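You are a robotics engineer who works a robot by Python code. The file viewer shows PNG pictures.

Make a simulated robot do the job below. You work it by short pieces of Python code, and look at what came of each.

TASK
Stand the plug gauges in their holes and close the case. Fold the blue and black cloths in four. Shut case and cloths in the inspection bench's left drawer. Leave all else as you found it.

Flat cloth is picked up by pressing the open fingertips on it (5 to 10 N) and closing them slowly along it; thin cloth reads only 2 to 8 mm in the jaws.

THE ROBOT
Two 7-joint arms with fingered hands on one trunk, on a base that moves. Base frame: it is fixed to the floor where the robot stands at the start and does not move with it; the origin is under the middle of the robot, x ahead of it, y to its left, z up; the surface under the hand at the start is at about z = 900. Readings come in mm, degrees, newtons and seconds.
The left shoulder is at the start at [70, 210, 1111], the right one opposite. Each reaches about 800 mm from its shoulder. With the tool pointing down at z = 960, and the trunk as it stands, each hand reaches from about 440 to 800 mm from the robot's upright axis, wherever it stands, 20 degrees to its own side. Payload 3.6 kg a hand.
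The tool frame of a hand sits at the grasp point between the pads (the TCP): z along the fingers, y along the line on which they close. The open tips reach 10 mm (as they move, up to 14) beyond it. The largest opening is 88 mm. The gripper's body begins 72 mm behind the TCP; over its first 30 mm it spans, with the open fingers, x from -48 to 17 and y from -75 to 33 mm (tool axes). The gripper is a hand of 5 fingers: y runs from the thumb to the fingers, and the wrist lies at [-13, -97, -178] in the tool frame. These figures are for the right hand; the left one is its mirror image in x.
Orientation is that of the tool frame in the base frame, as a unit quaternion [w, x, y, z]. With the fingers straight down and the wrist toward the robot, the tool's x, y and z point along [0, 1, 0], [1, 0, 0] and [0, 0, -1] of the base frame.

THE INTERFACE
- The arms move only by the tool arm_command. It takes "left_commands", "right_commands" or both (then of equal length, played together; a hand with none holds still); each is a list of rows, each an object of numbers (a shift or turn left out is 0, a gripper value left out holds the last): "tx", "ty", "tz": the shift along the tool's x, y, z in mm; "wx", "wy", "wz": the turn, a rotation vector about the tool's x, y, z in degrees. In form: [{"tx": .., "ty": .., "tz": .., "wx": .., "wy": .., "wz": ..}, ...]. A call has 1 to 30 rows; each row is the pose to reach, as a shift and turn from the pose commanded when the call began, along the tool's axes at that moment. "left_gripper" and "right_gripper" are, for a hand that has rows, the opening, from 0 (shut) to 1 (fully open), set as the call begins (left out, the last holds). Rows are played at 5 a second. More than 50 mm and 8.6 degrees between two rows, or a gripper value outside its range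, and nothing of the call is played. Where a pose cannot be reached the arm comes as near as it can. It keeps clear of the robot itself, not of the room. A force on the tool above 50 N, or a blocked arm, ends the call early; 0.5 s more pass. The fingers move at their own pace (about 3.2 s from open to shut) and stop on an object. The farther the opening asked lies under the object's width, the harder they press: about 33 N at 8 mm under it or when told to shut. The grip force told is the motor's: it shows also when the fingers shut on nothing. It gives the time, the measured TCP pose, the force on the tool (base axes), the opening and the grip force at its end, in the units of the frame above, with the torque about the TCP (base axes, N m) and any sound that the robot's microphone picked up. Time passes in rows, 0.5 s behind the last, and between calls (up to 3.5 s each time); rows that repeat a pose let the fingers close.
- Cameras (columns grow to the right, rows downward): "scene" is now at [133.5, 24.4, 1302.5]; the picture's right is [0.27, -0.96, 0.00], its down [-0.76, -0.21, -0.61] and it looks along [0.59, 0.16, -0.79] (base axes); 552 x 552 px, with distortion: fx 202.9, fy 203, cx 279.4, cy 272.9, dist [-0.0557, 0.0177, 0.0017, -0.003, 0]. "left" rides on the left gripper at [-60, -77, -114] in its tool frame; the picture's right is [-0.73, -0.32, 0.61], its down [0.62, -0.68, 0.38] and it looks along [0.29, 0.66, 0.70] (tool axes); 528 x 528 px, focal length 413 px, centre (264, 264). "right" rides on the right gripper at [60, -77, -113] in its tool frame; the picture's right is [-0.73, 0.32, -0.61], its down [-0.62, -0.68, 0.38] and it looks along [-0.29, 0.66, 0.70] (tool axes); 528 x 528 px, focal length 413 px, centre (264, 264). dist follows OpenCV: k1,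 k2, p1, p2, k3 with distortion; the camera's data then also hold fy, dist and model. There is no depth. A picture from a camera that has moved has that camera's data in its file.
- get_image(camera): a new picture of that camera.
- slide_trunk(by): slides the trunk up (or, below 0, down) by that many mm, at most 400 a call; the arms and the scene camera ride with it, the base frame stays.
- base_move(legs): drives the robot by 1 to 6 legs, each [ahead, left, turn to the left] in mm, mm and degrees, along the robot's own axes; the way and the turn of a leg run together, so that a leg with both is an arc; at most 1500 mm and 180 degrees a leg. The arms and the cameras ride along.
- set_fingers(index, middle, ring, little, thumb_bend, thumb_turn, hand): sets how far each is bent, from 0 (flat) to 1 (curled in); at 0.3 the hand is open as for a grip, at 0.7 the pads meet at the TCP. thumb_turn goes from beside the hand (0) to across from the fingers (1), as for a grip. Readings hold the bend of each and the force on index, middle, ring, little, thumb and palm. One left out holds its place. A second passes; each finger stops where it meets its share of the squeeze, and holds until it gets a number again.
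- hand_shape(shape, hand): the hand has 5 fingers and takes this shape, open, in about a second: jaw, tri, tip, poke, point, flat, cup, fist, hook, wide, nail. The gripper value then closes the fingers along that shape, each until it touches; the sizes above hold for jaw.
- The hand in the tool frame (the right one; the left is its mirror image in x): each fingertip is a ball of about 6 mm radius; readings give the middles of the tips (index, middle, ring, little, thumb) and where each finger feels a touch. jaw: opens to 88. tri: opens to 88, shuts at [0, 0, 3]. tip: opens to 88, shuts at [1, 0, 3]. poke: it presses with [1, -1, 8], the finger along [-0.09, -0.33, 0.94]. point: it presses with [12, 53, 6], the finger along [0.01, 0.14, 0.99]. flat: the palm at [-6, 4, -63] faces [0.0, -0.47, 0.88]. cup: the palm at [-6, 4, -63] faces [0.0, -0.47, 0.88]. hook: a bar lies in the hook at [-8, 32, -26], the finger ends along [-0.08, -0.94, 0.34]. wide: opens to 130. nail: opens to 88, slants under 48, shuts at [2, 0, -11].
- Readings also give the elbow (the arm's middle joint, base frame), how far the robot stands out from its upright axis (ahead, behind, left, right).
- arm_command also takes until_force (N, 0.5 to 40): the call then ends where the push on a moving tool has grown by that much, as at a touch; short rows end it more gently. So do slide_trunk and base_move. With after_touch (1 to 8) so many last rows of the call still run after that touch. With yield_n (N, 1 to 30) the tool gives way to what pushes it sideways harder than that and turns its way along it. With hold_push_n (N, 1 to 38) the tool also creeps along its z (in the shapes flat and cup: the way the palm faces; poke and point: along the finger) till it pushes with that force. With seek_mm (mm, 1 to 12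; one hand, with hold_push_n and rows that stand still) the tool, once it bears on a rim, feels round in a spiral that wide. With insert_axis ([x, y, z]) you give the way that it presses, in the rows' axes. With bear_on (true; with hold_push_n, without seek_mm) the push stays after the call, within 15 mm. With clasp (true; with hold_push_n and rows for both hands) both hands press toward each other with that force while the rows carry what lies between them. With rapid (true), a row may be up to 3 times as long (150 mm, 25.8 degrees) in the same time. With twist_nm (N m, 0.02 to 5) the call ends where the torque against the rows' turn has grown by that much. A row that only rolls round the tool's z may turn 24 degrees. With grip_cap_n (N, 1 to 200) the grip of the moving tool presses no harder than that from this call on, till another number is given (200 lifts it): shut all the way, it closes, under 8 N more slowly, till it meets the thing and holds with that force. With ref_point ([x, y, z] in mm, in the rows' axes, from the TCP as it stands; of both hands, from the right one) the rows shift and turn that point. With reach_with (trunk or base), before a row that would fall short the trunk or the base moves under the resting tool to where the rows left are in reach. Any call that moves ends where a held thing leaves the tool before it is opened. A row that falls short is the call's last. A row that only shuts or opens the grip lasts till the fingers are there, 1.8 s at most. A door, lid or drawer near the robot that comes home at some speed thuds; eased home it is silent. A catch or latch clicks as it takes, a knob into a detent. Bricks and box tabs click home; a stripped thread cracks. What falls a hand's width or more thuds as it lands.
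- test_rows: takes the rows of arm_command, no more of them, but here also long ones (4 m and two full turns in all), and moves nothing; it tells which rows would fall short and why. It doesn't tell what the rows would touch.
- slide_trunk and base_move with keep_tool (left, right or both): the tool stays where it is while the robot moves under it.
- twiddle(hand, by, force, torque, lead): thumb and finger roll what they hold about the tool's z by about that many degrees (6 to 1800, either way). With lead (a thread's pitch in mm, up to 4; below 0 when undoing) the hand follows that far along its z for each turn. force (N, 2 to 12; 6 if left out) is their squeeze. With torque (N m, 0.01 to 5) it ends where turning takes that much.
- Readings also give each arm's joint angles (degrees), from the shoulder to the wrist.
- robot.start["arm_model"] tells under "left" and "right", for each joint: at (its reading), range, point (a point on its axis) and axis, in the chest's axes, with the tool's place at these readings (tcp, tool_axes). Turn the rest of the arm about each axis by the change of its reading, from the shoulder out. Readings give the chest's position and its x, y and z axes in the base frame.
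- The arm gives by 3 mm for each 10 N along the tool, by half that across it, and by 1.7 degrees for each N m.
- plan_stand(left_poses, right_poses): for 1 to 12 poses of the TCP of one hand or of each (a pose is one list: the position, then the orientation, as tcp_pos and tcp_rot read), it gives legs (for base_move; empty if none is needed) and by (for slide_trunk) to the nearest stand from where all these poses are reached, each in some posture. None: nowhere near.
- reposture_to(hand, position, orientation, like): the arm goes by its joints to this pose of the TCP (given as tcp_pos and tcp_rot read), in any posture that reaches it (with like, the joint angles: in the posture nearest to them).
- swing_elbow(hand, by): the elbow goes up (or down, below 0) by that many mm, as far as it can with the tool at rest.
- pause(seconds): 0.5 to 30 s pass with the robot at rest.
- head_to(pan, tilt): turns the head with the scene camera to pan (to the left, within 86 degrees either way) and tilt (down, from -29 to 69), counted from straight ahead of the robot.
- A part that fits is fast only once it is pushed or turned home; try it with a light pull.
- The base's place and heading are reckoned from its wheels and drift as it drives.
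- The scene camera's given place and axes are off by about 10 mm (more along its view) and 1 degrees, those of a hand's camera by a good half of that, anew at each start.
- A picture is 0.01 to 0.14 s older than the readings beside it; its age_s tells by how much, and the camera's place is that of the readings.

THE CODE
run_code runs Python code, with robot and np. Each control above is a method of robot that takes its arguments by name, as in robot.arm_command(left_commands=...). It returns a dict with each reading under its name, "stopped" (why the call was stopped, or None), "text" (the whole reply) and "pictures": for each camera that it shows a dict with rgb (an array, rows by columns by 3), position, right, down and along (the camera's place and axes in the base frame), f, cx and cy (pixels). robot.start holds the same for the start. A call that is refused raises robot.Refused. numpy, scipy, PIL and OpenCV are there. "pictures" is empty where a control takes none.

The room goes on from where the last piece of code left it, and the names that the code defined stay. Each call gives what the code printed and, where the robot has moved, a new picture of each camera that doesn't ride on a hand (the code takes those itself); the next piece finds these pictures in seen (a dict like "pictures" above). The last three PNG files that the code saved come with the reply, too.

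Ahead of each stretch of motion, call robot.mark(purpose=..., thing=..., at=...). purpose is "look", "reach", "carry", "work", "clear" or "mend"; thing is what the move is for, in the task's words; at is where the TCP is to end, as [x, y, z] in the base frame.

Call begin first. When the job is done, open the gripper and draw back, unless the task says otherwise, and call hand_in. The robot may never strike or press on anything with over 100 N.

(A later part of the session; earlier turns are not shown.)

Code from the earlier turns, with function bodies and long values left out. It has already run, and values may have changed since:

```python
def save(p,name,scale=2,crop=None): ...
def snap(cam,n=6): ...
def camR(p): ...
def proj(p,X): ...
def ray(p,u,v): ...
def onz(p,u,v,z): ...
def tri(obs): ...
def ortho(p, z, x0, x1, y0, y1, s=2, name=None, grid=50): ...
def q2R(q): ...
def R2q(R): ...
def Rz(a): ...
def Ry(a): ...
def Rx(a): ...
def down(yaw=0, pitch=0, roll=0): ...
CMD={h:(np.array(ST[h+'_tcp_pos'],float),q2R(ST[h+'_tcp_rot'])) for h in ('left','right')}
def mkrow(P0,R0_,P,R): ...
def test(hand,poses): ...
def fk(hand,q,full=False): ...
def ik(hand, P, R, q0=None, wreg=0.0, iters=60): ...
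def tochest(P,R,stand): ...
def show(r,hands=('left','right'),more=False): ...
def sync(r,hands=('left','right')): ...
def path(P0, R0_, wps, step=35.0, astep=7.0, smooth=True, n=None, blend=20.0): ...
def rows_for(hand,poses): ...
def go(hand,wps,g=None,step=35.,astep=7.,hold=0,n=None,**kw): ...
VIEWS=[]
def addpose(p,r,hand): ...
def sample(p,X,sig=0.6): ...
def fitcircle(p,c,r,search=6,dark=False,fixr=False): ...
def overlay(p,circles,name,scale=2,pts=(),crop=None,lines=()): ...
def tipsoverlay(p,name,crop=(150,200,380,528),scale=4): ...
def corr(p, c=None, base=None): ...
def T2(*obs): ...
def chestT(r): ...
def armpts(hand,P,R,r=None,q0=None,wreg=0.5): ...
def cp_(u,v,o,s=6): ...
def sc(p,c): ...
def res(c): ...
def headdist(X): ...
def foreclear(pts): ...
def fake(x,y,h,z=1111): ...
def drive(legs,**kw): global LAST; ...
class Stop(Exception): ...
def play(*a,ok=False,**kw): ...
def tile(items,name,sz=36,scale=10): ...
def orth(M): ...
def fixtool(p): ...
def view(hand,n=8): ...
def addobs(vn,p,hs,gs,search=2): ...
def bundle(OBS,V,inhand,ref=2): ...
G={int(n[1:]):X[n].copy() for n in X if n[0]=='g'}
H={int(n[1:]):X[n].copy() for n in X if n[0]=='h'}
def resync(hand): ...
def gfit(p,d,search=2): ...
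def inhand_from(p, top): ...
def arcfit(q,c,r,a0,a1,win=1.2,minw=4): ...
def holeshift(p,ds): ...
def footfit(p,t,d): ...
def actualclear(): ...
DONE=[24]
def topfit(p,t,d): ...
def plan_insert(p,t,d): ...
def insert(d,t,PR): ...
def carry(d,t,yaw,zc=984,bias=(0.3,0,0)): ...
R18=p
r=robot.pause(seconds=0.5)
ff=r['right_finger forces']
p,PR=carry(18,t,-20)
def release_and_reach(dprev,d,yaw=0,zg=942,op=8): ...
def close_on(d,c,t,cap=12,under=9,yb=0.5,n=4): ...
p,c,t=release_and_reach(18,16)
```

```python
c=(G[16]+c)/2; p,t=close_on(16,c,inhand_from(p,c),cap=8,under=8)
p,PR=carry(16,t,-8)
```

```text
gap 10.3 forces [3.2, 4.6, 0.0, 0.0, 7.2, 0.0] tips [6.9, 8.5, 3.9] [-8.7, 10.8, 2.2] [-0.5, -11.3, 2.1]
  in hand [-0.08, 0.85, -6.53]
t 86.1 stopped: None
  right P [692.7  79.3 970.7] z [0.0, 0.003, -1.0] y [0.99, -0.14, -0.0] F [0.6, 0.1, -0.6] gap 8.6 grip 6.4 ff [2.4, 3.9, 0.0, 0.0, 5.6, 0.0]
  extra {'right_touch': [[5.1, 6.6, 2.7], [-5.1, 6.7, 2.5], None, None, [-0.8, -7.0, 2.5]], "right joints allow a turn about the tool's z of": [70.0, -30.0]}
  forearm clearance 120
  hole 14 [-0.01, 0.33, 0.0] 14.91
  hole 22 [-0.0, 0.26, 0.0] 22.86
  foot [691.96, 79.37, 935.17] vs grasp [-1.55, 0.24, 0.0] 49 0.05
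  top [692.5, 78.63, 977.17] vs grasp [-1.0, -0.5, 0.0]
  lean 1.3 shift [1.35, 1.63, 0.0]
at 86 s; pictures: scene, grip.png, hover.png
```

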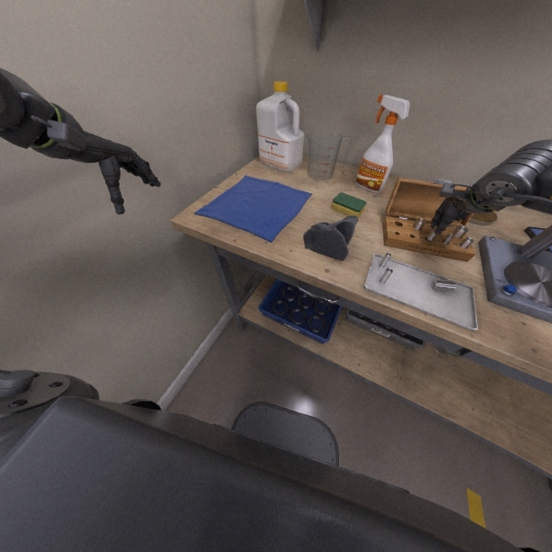

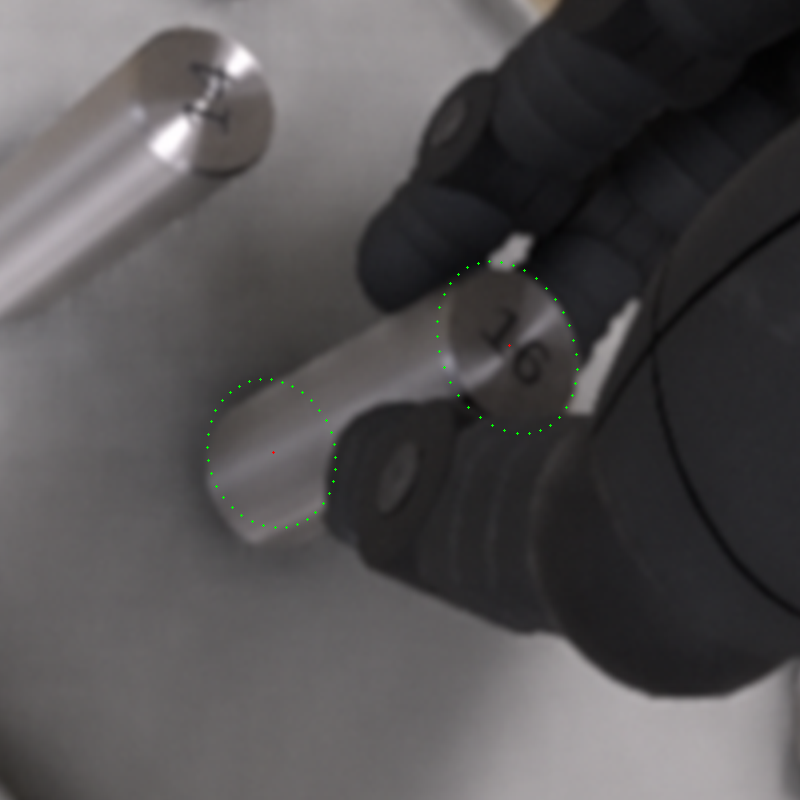

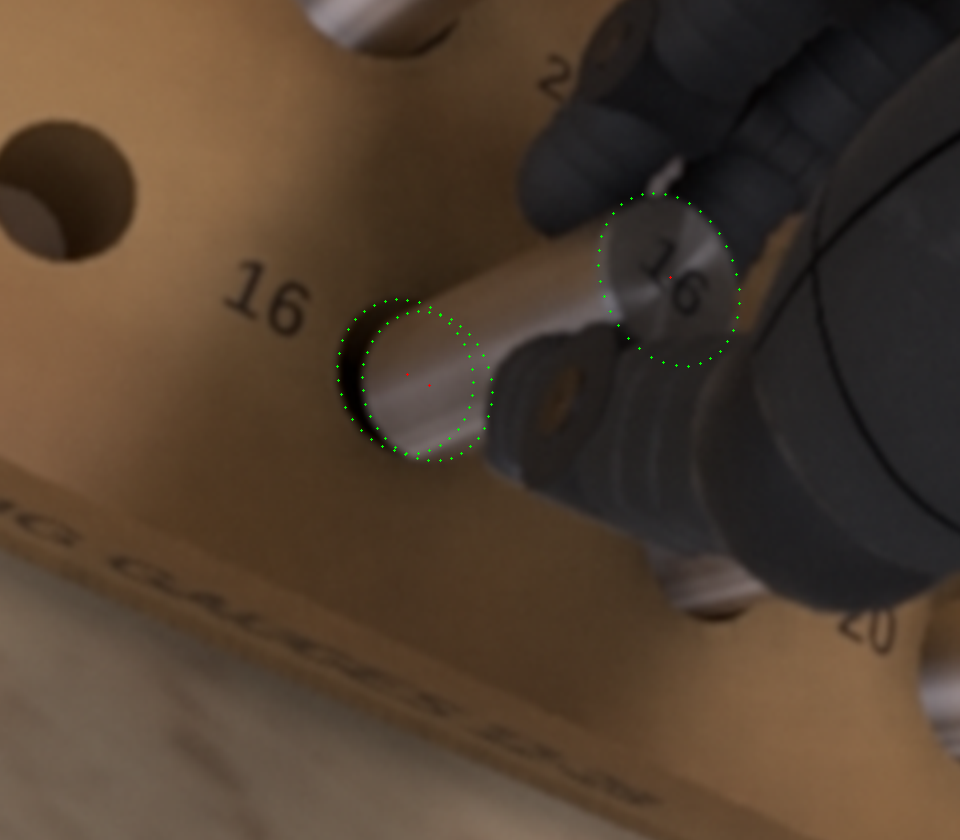

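```python
insert(16,t,PR)
p,c,t=release_and_reach(16,14)
```

```text
t 88.6 stopped: None
  right P [694.9  80.8 943.5] z [0.014, -0.017, -1.0] y [0.99, -0.14, 0.017] F [0.6, -0.2, 1.8] gap 9.8 grip 4.7 ff [1.0, 1.9, 0.0, 0.0, 2.0, 0.1]
  extra {'right_touch': [[2.8, 6.2, 4.2], [-5.0, 7.2, 3.2], None, None, [-1.1, -7.8, 2.7]], "right joints allow a turn about the tool's z of": [70.0, -30.0]}
  above seat by -0.9
t 92.6 stopped: None
  right P [535.9 201.1 941. ] z [-0.001, -0.007, -1.0] y [1.0, -0.007, -0.001] F [0.4, 0.1, 0.6] gap 25.9 grip 0.0 ff [0.0, 0.0, 0.0, 0.1, 0.0, 0.1]
  extra {"right joints allow a turn about the tool's z of": [100.0, -50.0]}
g 14 seen [535.13, 200.66, 948.24] diff [0.21, -0.31, 0.0] 12.85 69 0.14
in hand [-0.53, -0.69, -7.11]
at 93 s; pictures: scene, pre.png
```

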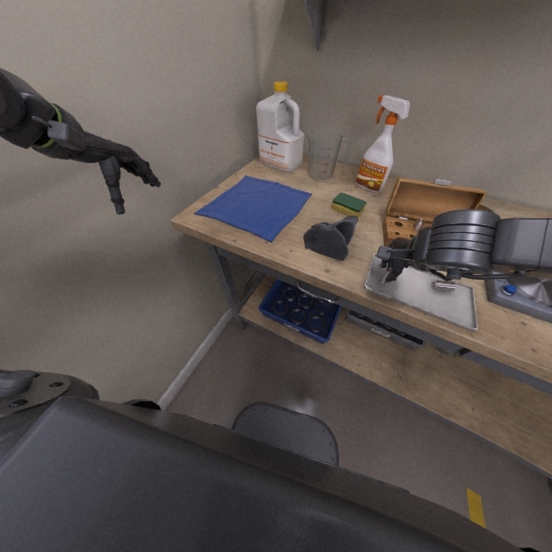

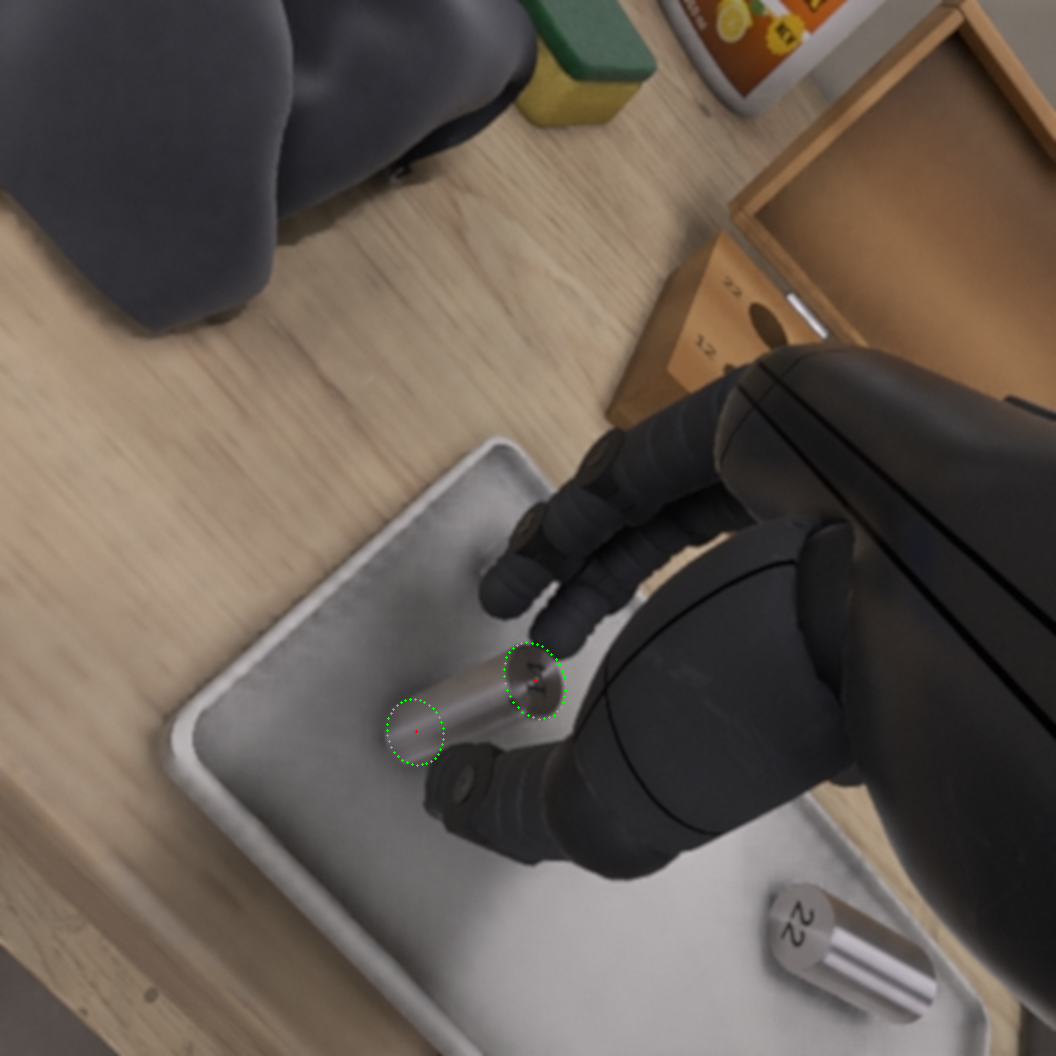

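```python
c=(G[14]+c)/2; p,t=close_on(14,c,inhand_from(p,c),cap=7,under=9.5,yb=0.0)
p,PR=carry(14,t,0,zc=991)
```

```text
gap 9.4 forces [2.9, 3.5, 0.0, 0.0, 5.9, 0.0] tips [7.9, 9.1, 3.0] [-6.0, 9.8, 2.5] [0.7, -10.0, 1.8]
  in hand [0.28, -0.38, -6.06]
t 96.4 stopped: None
  right P [694.7 122.1 971.4] z [0.004, -0.001, -1.0] y [1.0, 0.003, 0.004] F [0.3, -0.4, -0.1] gap 8.1 grip 7.2 ff [2.8, 3.6, 0.0, 0.1, 5.9, 0.0]
  extra {'right_touch': [[4.8, 6.0, 3.1], [-4.3, 7.8, 3.1], None, None, [-0.5, -6.0, 1.8]], "right joints allow a turn about the tool's z of": [80.0, -20.0]}
  forearm clearance 133
  hole 12 [-0.07, 0.08, 0.0] 12.89
  hole 22 [-0.14, 0.06, 0.0] 22.77
  foot [692.82, 122.38, 935.58] vs grasp [-1.49, -0.04, 0.0] 48 0.03
  top [695.57, 122.42, 977.58] vs grasp [1.25, 0.0, 0.0]
  lean 3.7 shift [-1.18, -0.23, 0.05]
at 96 s; pictures: scene, grip.png, hover.png
```

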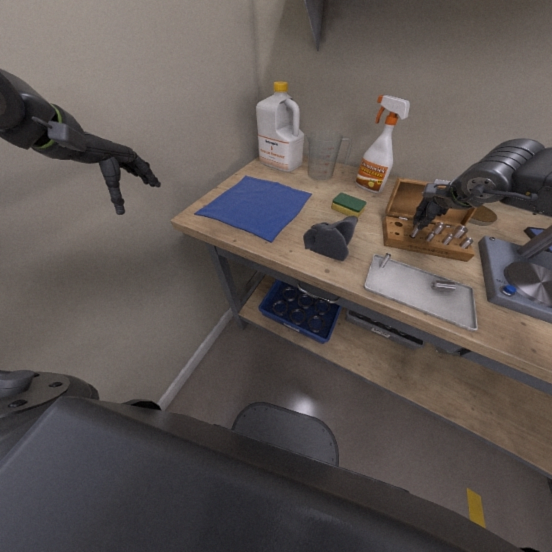

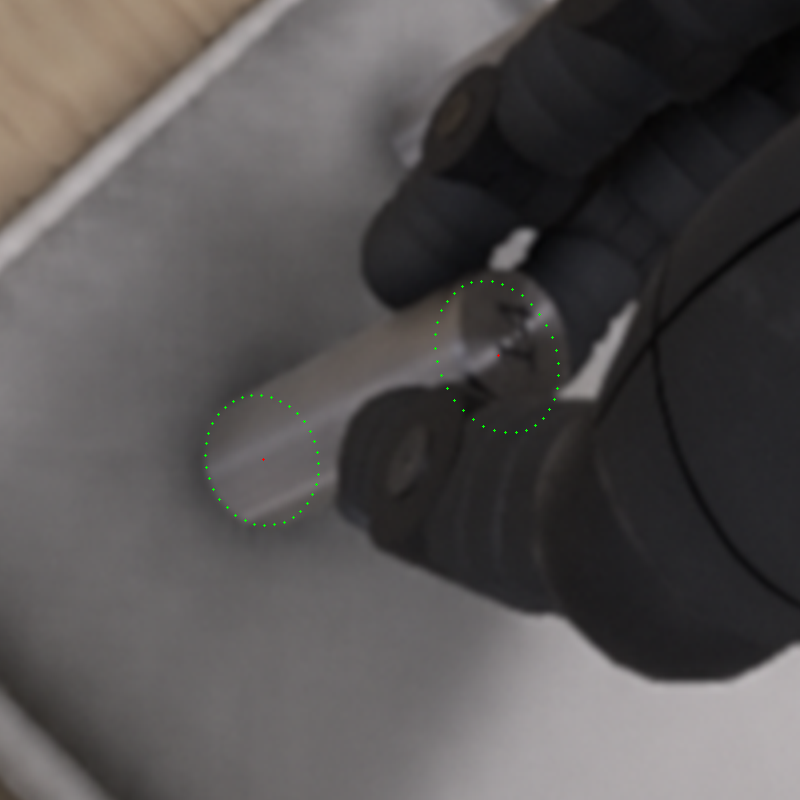

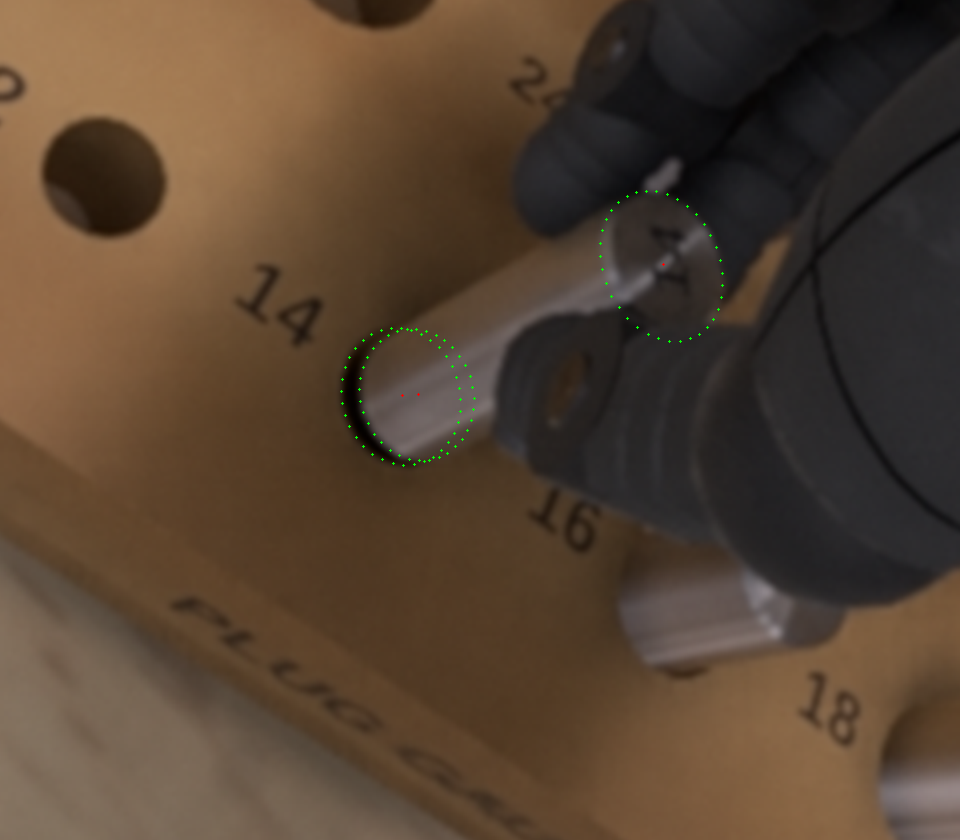

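```python
insert(14,t,PR)
def cyl_lines(c,ax,r,L,q):
    ax=np.array(ax,float); ax/=np.linalg.norm(ax); e1=np.cross(ax,[0,0,1.]); 
    if np.linalg.norm(e1)<1e-3: e1=np.array([1.,0,0])
    e1/=np.linalg.norm(e1); e2=np.cross(ax,e1); th=np.linspace(0,2*np.pi,37)
    ring=r*(np.outer(np.cos(th),e1)+np.outer(np.sin(th),e2))
    n=np.cross(ax,c-q['position']); n/=np.linalg.norm(n)
    return [c+ax*L/2+ring,c-ax*L/2+ring,[c+ax*L/2+n*r,c-ax*L/2+n*r],[c+ax*L/2-n*r,c-ax*L/2-n*r]]
q18=corr(R18); q14=corr(VIEWS[-3]); print(VIEWS[-3]['P'])
e1=onz(q14,799/2,925/2,917.2); print('numbered end',e1)
a=onz(q18,340/2,368/2,917.2); b=onz(q18,482/2,472/2,917.2); print(a,b,np.linalg.norm(a-b))
ax=(a-b)/np.linalg.norm(a-b); cc=(a+b)/2
overlay(q18,[],'a.png',5,crop=(120,130,300,290),lines=cyl_lines(cc,ax,11,42,q18))
overlay(q14,[],'b.png',5,crop=(340,380,510,528),lines=cyl_lines(cc,ax,11,42,q14))
ortho(q18,912,470,620,-10,150,5,'c.png',grid=10)
for roll in (-60,-45,-30,-15,0,30,45,60,75,90):
    out=[]
    for pitch in (0,15):
        q,e,mg,pts=armpts('right',[548,65,918 if roll<=0 else 938],down(0,pitch,roll),wreg=1.5); out.append(f'p{pitch} {q.round()} e{e:.0f} m{mg:.0f} w{pts[5].round()}')
    print(roll,*out)
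```

```text
t 98.5 stopped: None
  right P [693.2 122.4 945.3] z [0.068, 0.003, -0.998] y [0.998, 0.001, 0.068] F [0.9, -0.8, 3.3] gap 8.1 grip 7.8 ff [3.0, 4.4, 0.0, 0.1, 6.3, 0.0]
  extra {'right_touch': [[4.6, 6.6, 2.4], [-5.4, 7.0, 3.0], None, None, [-1.6, -6.3, 1.9]], "right joints allow a turn about the tool's z of": [80.0, -30.0]}
  above seat by 0.5
[535.8 201.2 941.1]
numbered end [548.   87.5 917.2]
[547.4  85.3 917.2] [552.1  43.9 917.2] 41.63807660293122
-60 p0 [ 109.   57. -123.  123. -144.   75. -133.] e103 m6 w[ 461.  109. 1059.] p15 [ 108.   64. -123.  130. -156.   72. -136.] e87 m8 w[ 428.   96. 1052.]
-45 p0 [ 111.   58. -123.  124. -136.   74. -126.] e71 m7 w[ 462.  107. 1073.] p15 [ 110.   67. -123.  133. -154.   70. -126.] e62 m10 w[ 418.   89. 1061.]
-30 p0 [ 123.   47. -135.  126. -129.   79. -105.] e0 m2 w[ 451.  143. 1078.] p15 [ 118.   54. -135.  135. -152.   81. -101.] e0 m0 w[ 408.  127. 1051.]
-15 p0 [ 112.   62. -119.  126. -128.   74. -113.] e0 m7 w[ 451.   99. 1093.] p15 [  98.   70. -110.  135. -151.   73. -108.] e0 m8 w[ 408.   91. 1063.]
0 p0 [ 100.   72. -104.  125. -122.   64. -118.] e0 m17 w[ 451.   52. 1096.] p15 [  88.   78.  -98.  133. -147.   59. -107.] e0 m11 w[ 408.   52. 1065.]
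30 p0 [  91.   83.  -96.  118.  -94.   40. -134.] e0 m26 w[ 451.  -35. 1086.] p15 [  85.   88.  -96.  128. -130.   30. -104.] e0 m16 w[ 408.  -19. 1059.]
45 p0 [  81.   85.  -91.  113.  -69.   29. -152.] e0 m20 w[ 451.  -70. 1055.] p15 [  81.   90.  -96.  123. -120.   14. -105.] e0 m21 w[ 408.  -48. 1033.]
60 p0 [   4.   60.    2.  108.  -75.   50. -154.] e0 m18 w[ 451.  -95. 1016.] p15 [  92.   90. -114.  119. -163.   -3.  -53.] e2 m1 w[408. -68. 999.]
75 p0 [   3.   43.   11.  103.  -73.   60. -157.] e0 m15 w[ 451. -110.  972.] p15 [  73.   88. -101.  114. -129.  -17.  -78.] e0 m30 w[408. -80. 964.]
90 p0 [   4.   32.   17.   97.  -68.   65. -159.] e0 m13 w[ 451. -113.  925.] p15 [  61.   84.  -95.  110. -122.  -31.  -76.] e0 m34 w[408. -82. 925.]
at 98 s; pictures: scene, a.png, b.png, c.png
```

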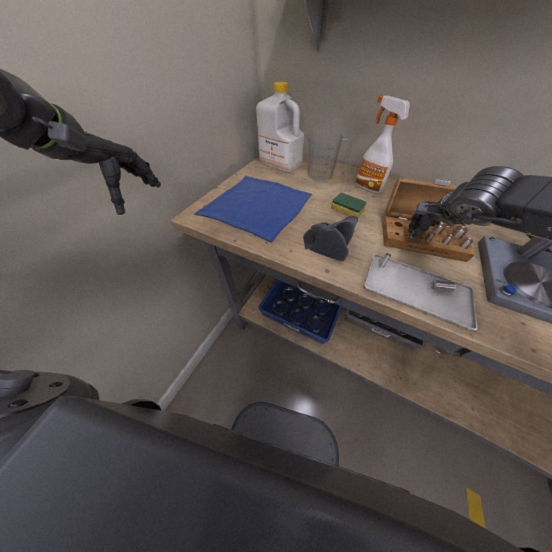

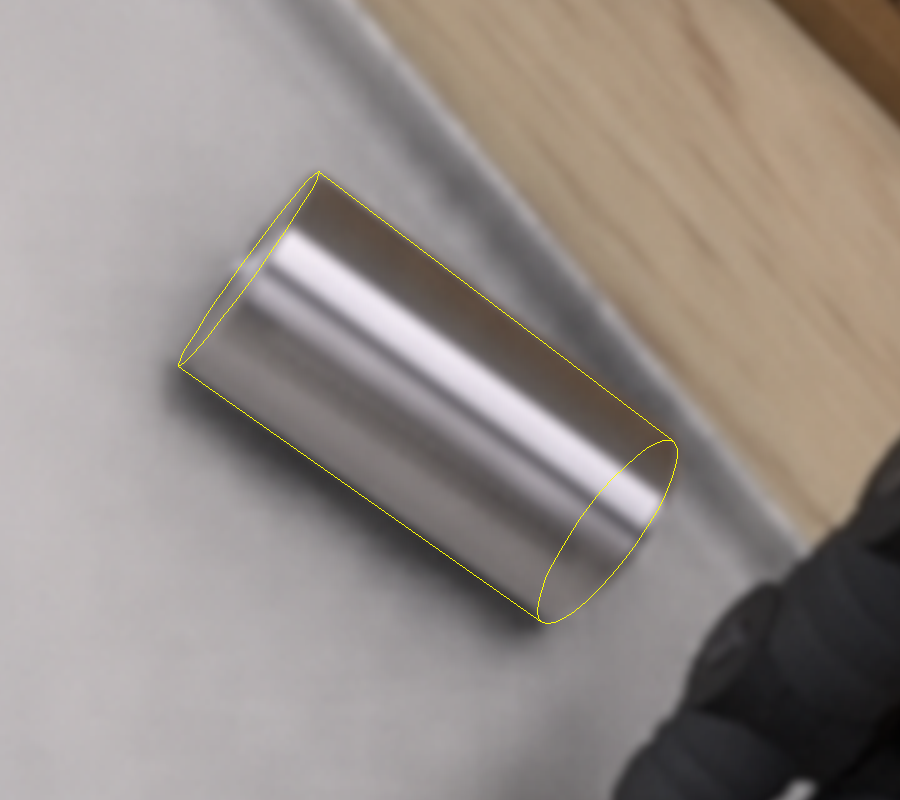

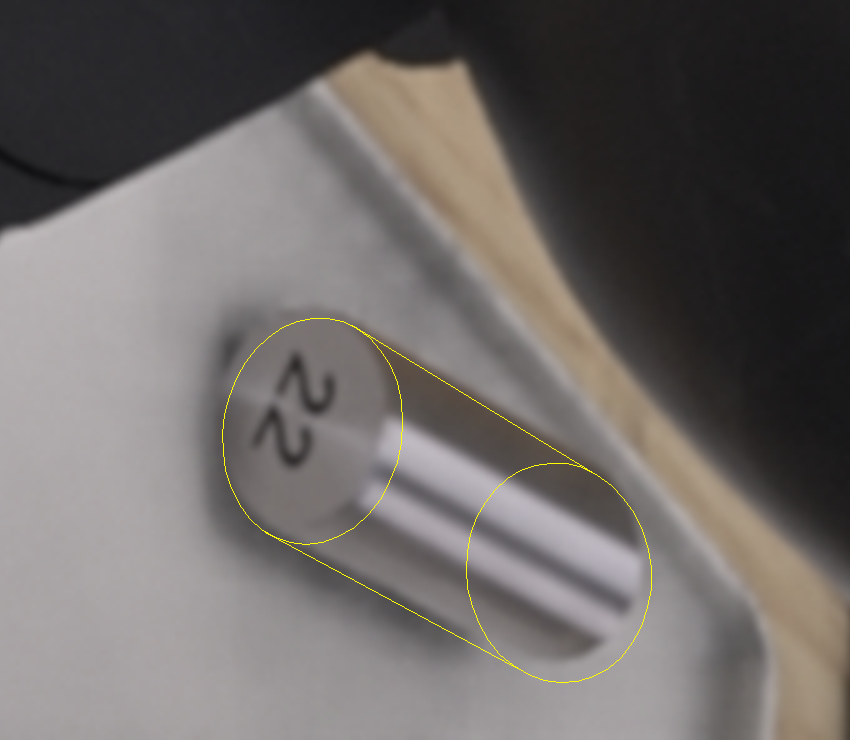

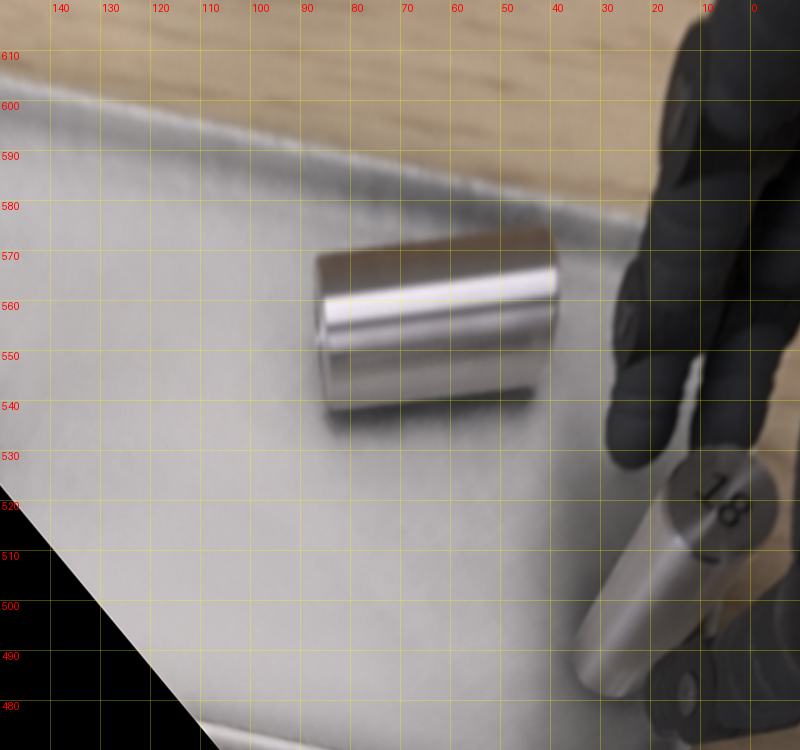

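```python
p,c,t=release_and_reach(14,12,zg=943)
c=(G[12]+c)/2; p,t=close_on(12,c,inhand_from(p,c),cap=6,under=9.5,yb=1.0)
```

```text
t 102.7 stopped: None
  right P [584.6 199.8 942.4] z [0.003, -0.0, -1.0] y [1.0, -0.003, 0.003] F [0.2, 0.1, 0.0] gap 24.6 grip 0.0 ff [0.0, 0.0, 0.0, 0.0, 0.0, 0.0]
  extra {"right joints allow a turn about the tool's z of": [90.0, -40.0]}
g 12 seen [585.14, 199.76, 948.24] diff [0.31, -0.14, 0.0] 11.01 72 0.14
in hand [-0.29, 0.71, -5.66]
  gap 4.4 forces [2.4, 2.4, 0.1, 0.0, 4.0, 0.1] tips [7.1, 5.7, 2.8] [-7.8, 6.8, 3.3] [-0.4, -11.1, 3.0]
  in hand [0.2, 0.47, -6.46]
at 105 s; pictures: scene, pre.png, grip.png
```

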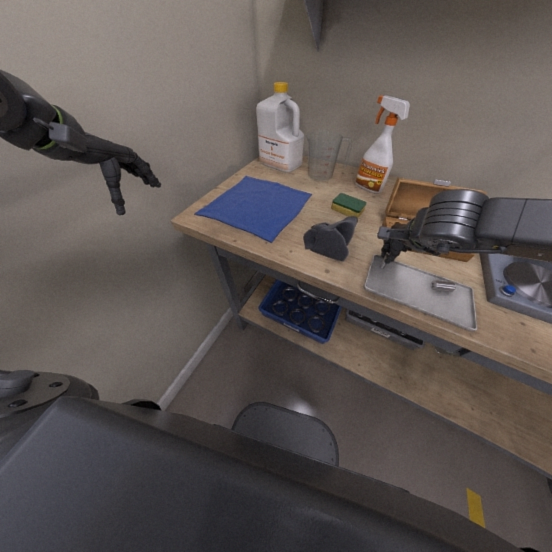

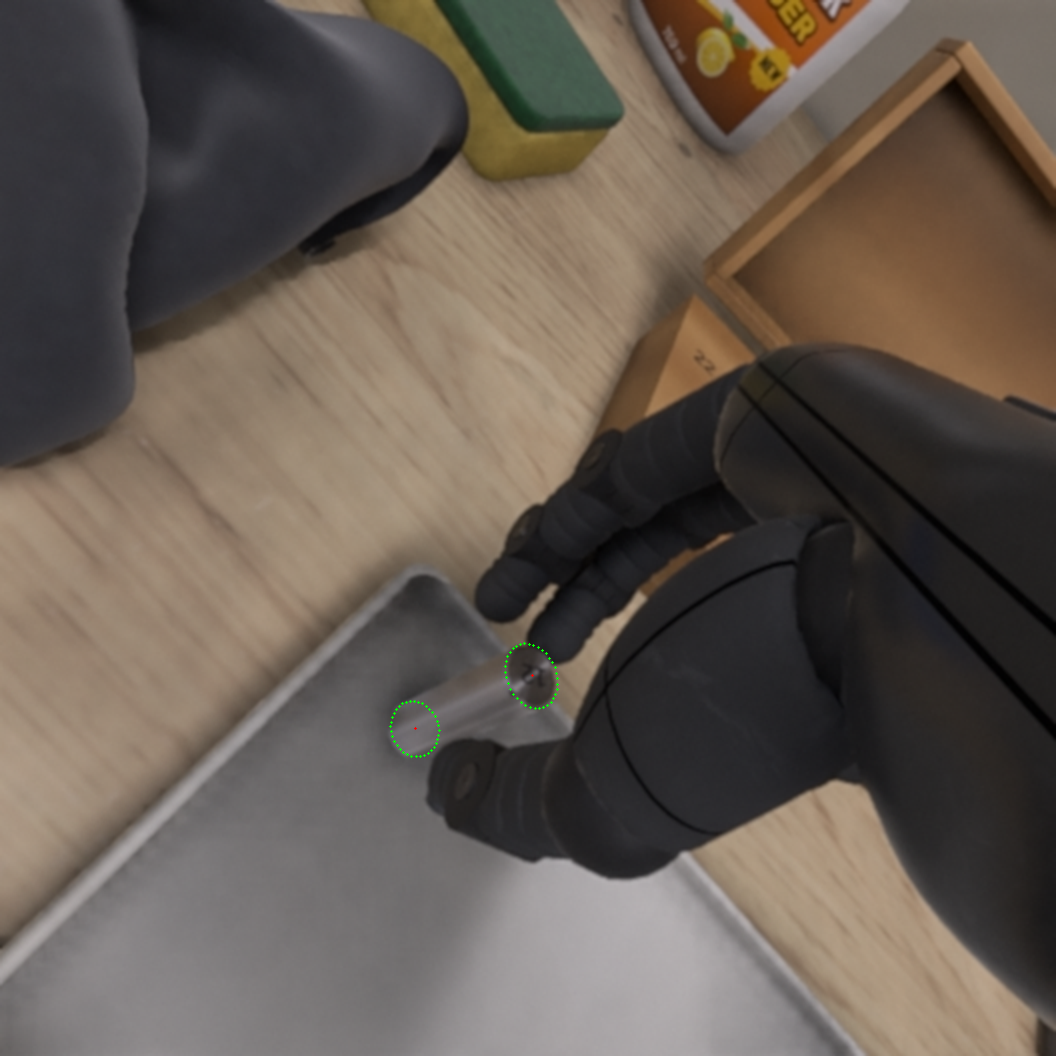

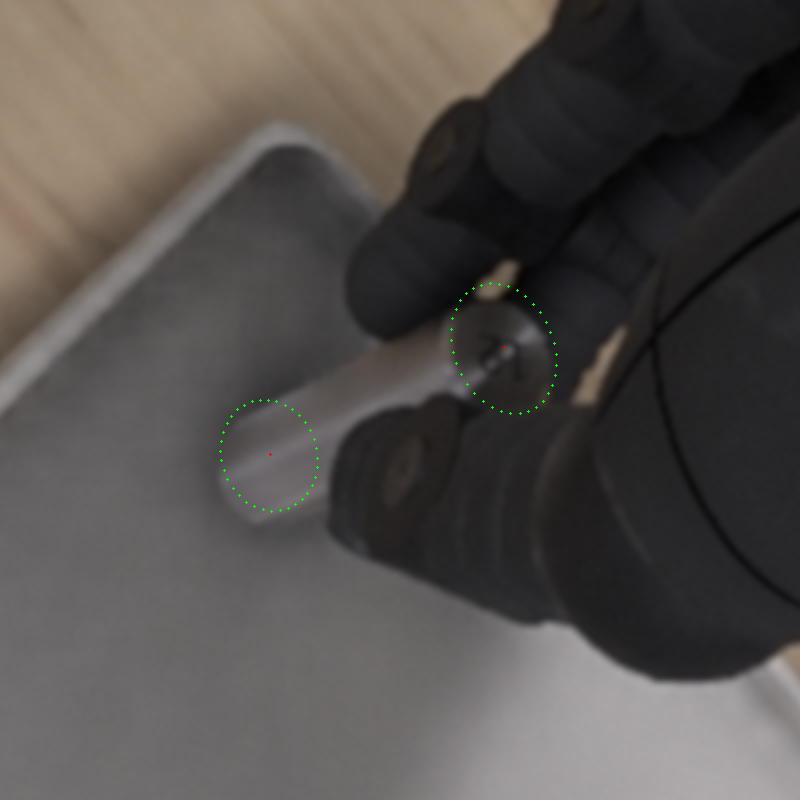

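```python
p,PR=carry(12,t+np.array([-0.3,-1.0,0]),0,zc=981)
```

```text
t 106.6 stopped: None
  right P [695.4 162.5 970.6] z [0.0, 0.0, -1.0] y [1.0, 0.0, 0.0] F [0.3, -0.2, 0.1] gap 4.5 grip 3.4 ff [2.5, 2.8, 0.1, 0.1, 3.6, 0.0]
  extra {'right_touch': [[4.1, 2.8, 2.8], [-3.9, 3.6, 2.6], None, None, [-0.7, -5.5, 2.1]], "right joints allow a turn about the tool's z of": [70.0, -30.0]}
  forearm clearance 147
  foot [693.79, 162.82, 935.17] vs grasp [-1.22, 0.25, 0.0] 50 0.03
  top [694.76, 162.82, 977.17] vs grasp [-0.25, 0.25, 0.0]
  lean 1.3 shift [-0.24, -0.66, 0.03]
at 107 s; pictures: scene, hover.png
```

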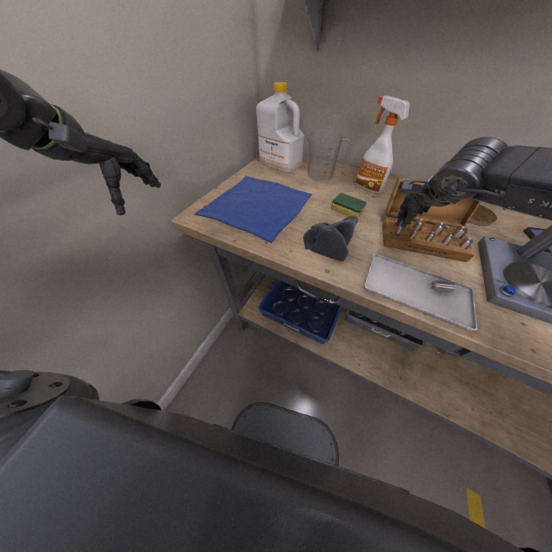

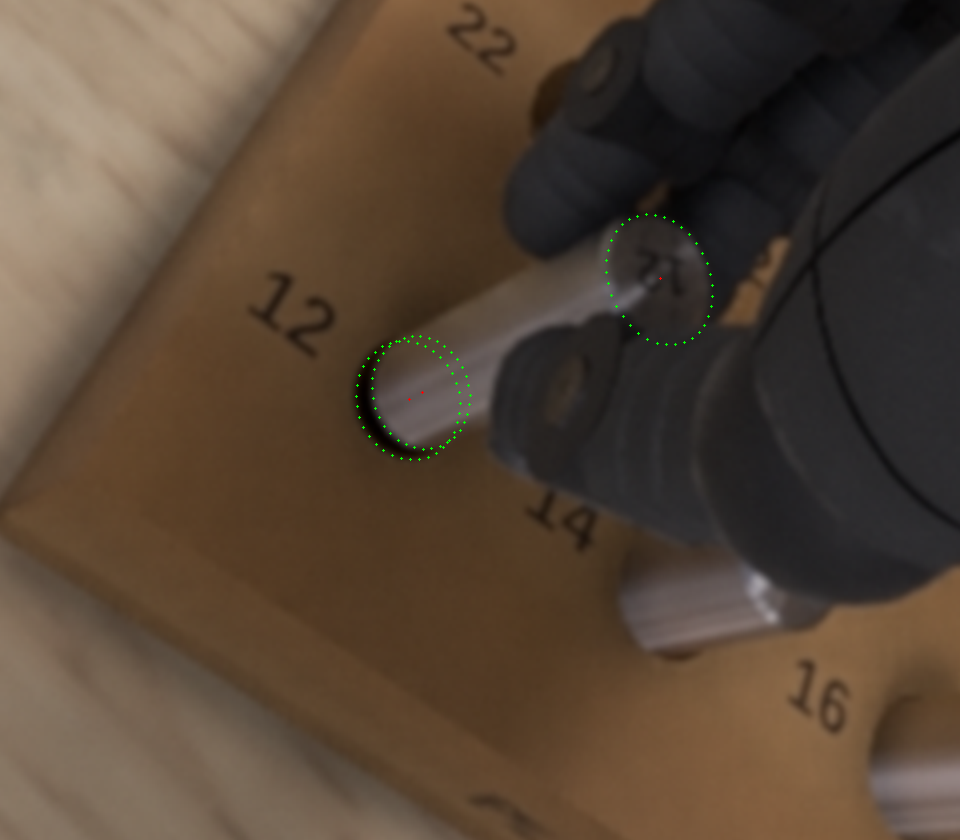

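```python
insert(12,t,PR)
p=view('right'); overlay(corr(p),[(H[12]+[0,0,20],6)],'seat.png',4,crop=(100,270,340,480))
P,R=CMD['right']
robot.mark(purpose='clear',thing='plug gauge 12',at=[float(P[0]),float(P[1]),975])
play(right=[(P,R)],rg=21/88,quiet=True)
ax22=np.array([-0.108,0.994,0]); top22=np.array([548.3,86.0,917.2])
Rg=down(6.2,0,-24); gp22=top22-ax22*13+[0,0,0.3]; T=gp22-Rg@np.array([0,0,2.6])
robot.mark(purpose='mend',thing='plug gauge 22',at=T.round().tolist())
print(test('right',[(T+[0,0,30],Rg),(T,Rg)]))
r=go('right',[(P+[0,0,20],R),(P*[1,1,0]+[-20,-10,978],R),(T+[20,10,50],Rg),(T+[0,0,28],Rg)],g=36/88,step=32,more=True)
p=view('right'); q=corr(p)
overlay(q,[(H[d]+[0,0,20],d/2) for d in DONE],'pre.png',3,crop=(100,100,528,528),lines=cyl_lines(top22-ax22*21,ax22,11,42,q))
```

```text
t 109.6 stopped: stopped in row 9 (right hand): the force on the tool changed by as much as was asked; the commanded pose now lies on the row's line, as far along as the tool got
  right P [695.3 161.7 945.2] z [0.024, 0.004, -1.0] y [1.0, -0.0, 0.024] F [0.5, -0.5, 1.3] gap 4.5 grip 5.6 ff [3.2, 3.7, 0.0, 0.0, 5.6, 0.1]
  extra {'right_touch': [[3.5, 3.3, 3.0], [-4.7, 4.5, 4.4], None, None, [-0.4, -5.6, 1.9]], "right joints allow a turn about the tool's z of": [80.0, -30.0], 'stopped in row 9 (right hand)': "the force on the tool changed by as much as was asked; the commanded pose now lies on the row's line, as far along as the tool got"}
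  above seat by 0.8
every row is in reach
right fingertips at the last pose, as now bent (base frame): [[565.0, 81.0, 913.0], [567.0, 67.0, 919.0], [544.0, 73.0, 971.0], [543.0, 67.0, 980.0], [533.0, 71.0, 917.0]]
t 113.5 stopped: None
  right P [549.5  73.7 947.8] z [0.043, -0.406, -0.913] y [0.994, 0.108, -0.001] F [1.1, -1.0, -1.3] gap 34.6 grip 0.0 ff [0.1, 0.0, 0.0, 0.0, 0.0, 0.0]
   q [121.7, 56.1, -125.5, 128.1, -126.1, 76.0, -116.7] elbow [301.0, -118.0, 1196.0] tips [[8.1, 24.7, 2.6], [-8.1, 24.2, 4.2], [-21.3, -6.3, -46.2], [-31.0, -6.6, -51.7], [-0.2, -24.0, 1.7]] bend [0.54, 0.53, 0.95, 0.96, 0.55, 1.0] T [0.08, 0.01, 0.06]
  extra {"right joints allow a turn about the tool's z of": [30.0, -40.0]}
at 114 s; pictures: scene, seat.png, pre.png
```

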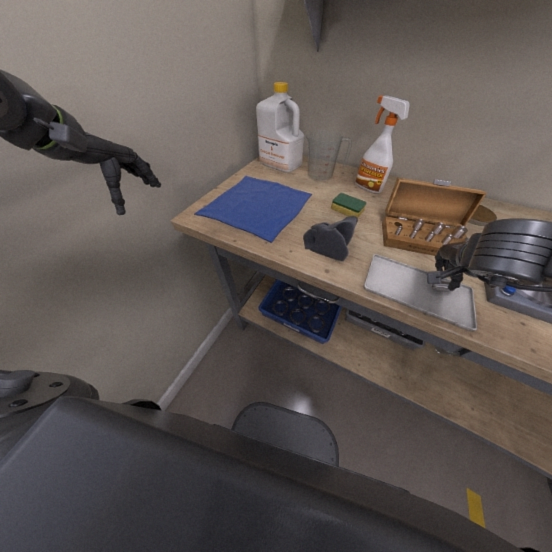

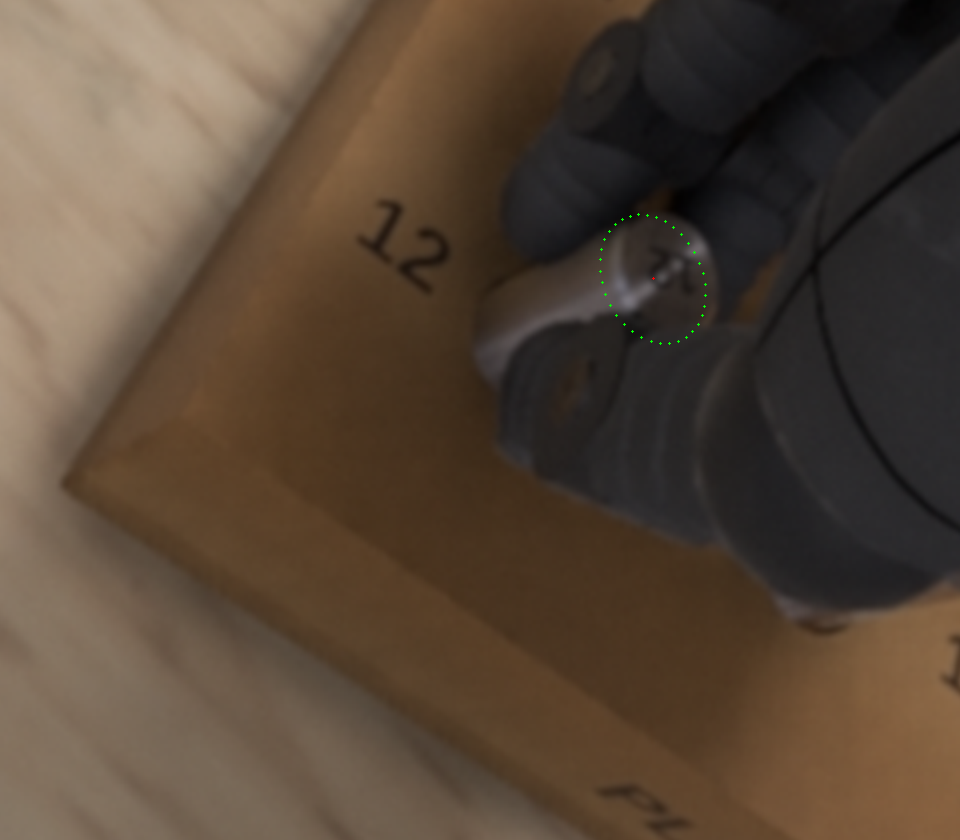

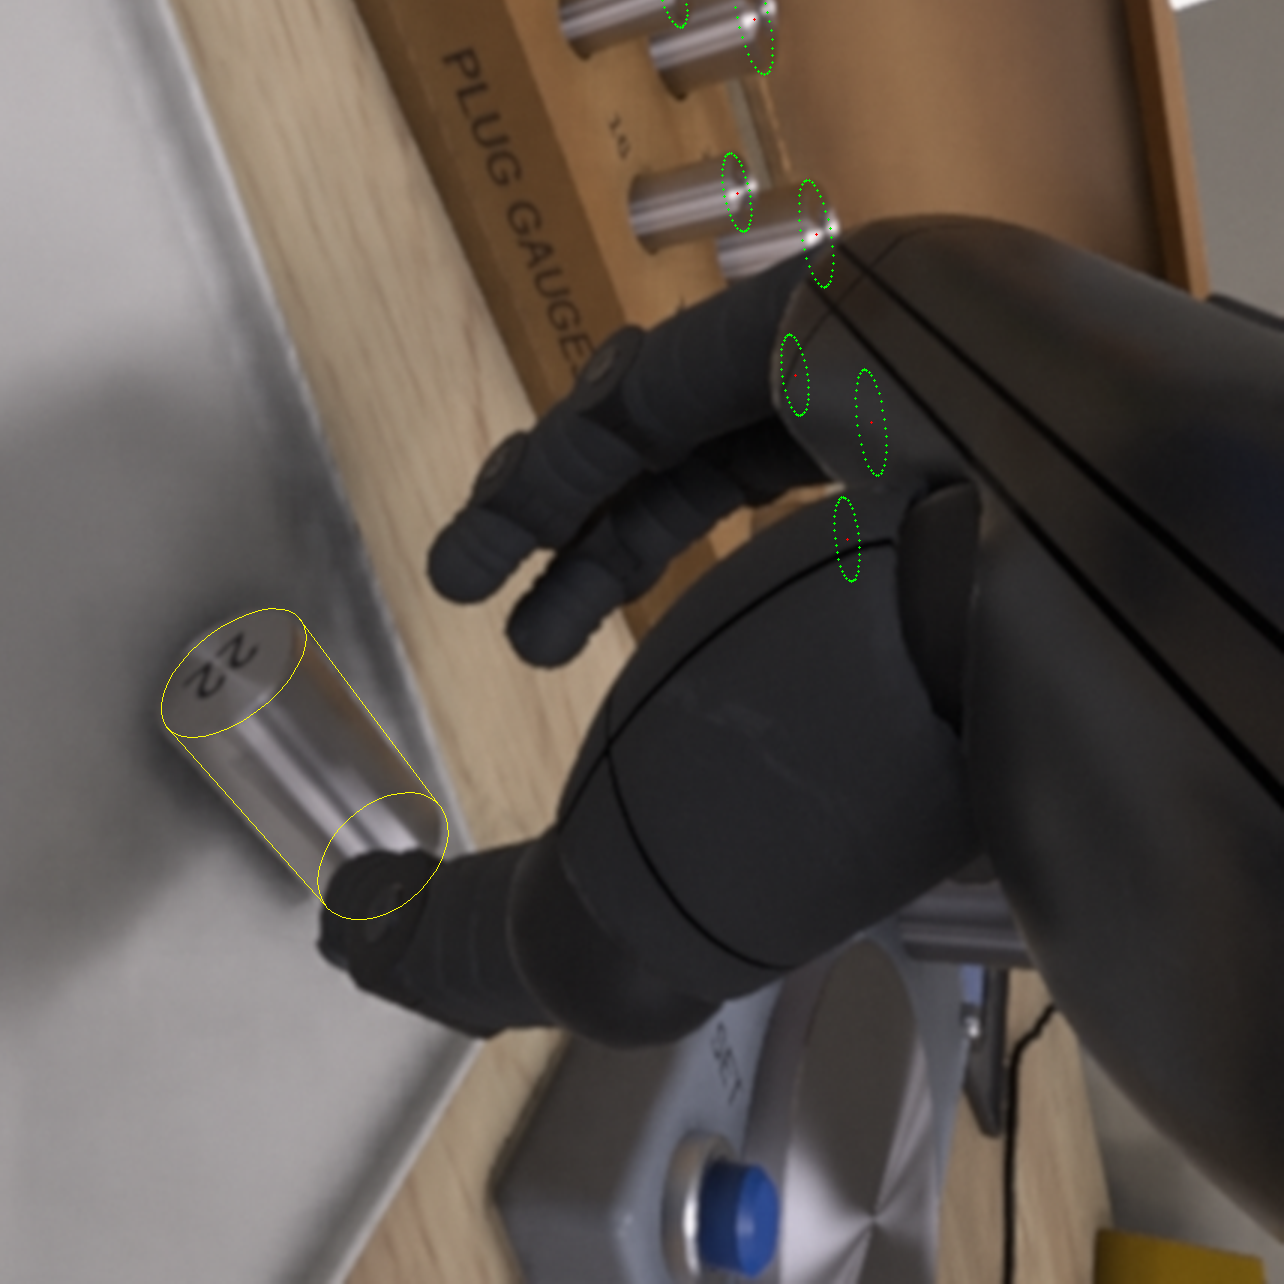

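```python
resync('right')
r=go('right',[(T,Rg)],g=31/88,step=14,until_force=5,more=True)
r=play(right=[CMD['right']]*2,rg=15.5/88,grip_cap_n=12,more=True)
p=view('right'); q=corr(p); G22=p
overlay(q,[],'grip.png',4,crop=(140,250,380,470),lines=cyl_lines(top22-ax22*21,ax22,11,42,q))
```

```text
t 115.1 stopped: None
  right P [549.8  74.3 919.4] z [0.042, -0.408, -0.912] y [0.994, 0.108, -0.003] F [0.9, -0.6, -0.7] gap 31.1 grip 0.0 ff [0.0, 0.0, 0.0, 0.1, 0.0, 0.0]
   q [117.7, 55.3, -126.9, 127.8, -130.8, 74.9, -113.6] elbow [309.0, -116.0, 1185.0] tips [[8.7, 21.8, 2.6], [-8.3, 20.9, 4.4], [-20.5, -6.4, -46.6], [-31.0, -6.6, -51.7], [-0.5, -21.7, 1.6]] bend [0.55, 0.56, 0.95, 0.96, 0.55, 1.0] T [0.03, 0.04, 0.05]
  extra {"right joints allow a turn about the tool's z of": [30.0, -40.0]}
t 117.0 stopped: None
  right P [549.7  74.3 919.3] z [0.042, -0.408, -0.912] y [0.994, 0.108, -0.003] F [1.2, -0.5, -0.7] gap 17.6 grip 9.2 ff [4.4, 4.9, 0.1, 0.1, 8.9, 0.0]
   q [117.6, 55.4, -126.9, 127.8, -130.9, 74.9, -113.6] elbow [309.0, -116.0, 1185.0] tips [[7.0, 14.1, 3.0], [-6.3, 12.8, 3.2], [-20.6, -6.3, -53.0], [-30.2, -6.0, -58.3], [0.0, -15.6, 2.3]] bend [0.63, 0.64, 1.0, 1.0, 0.61, 1.0] T [0.03, 0.05, 0.06]
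  extra {'left_mean force': [-0.12, 0.25, 0.17], 'right_mean force': [0.99, -0.58, -0.64], 'right_touch': [[6.7, 9.9, 2.9], [-7.4, 9.2, 3.4], None, None, [0.8, -12.2, 2.4]], "right joints allow a turn about the tool's z of": [30.0, -40.0]}
at 117 s; pictures: scene, grip.png
```

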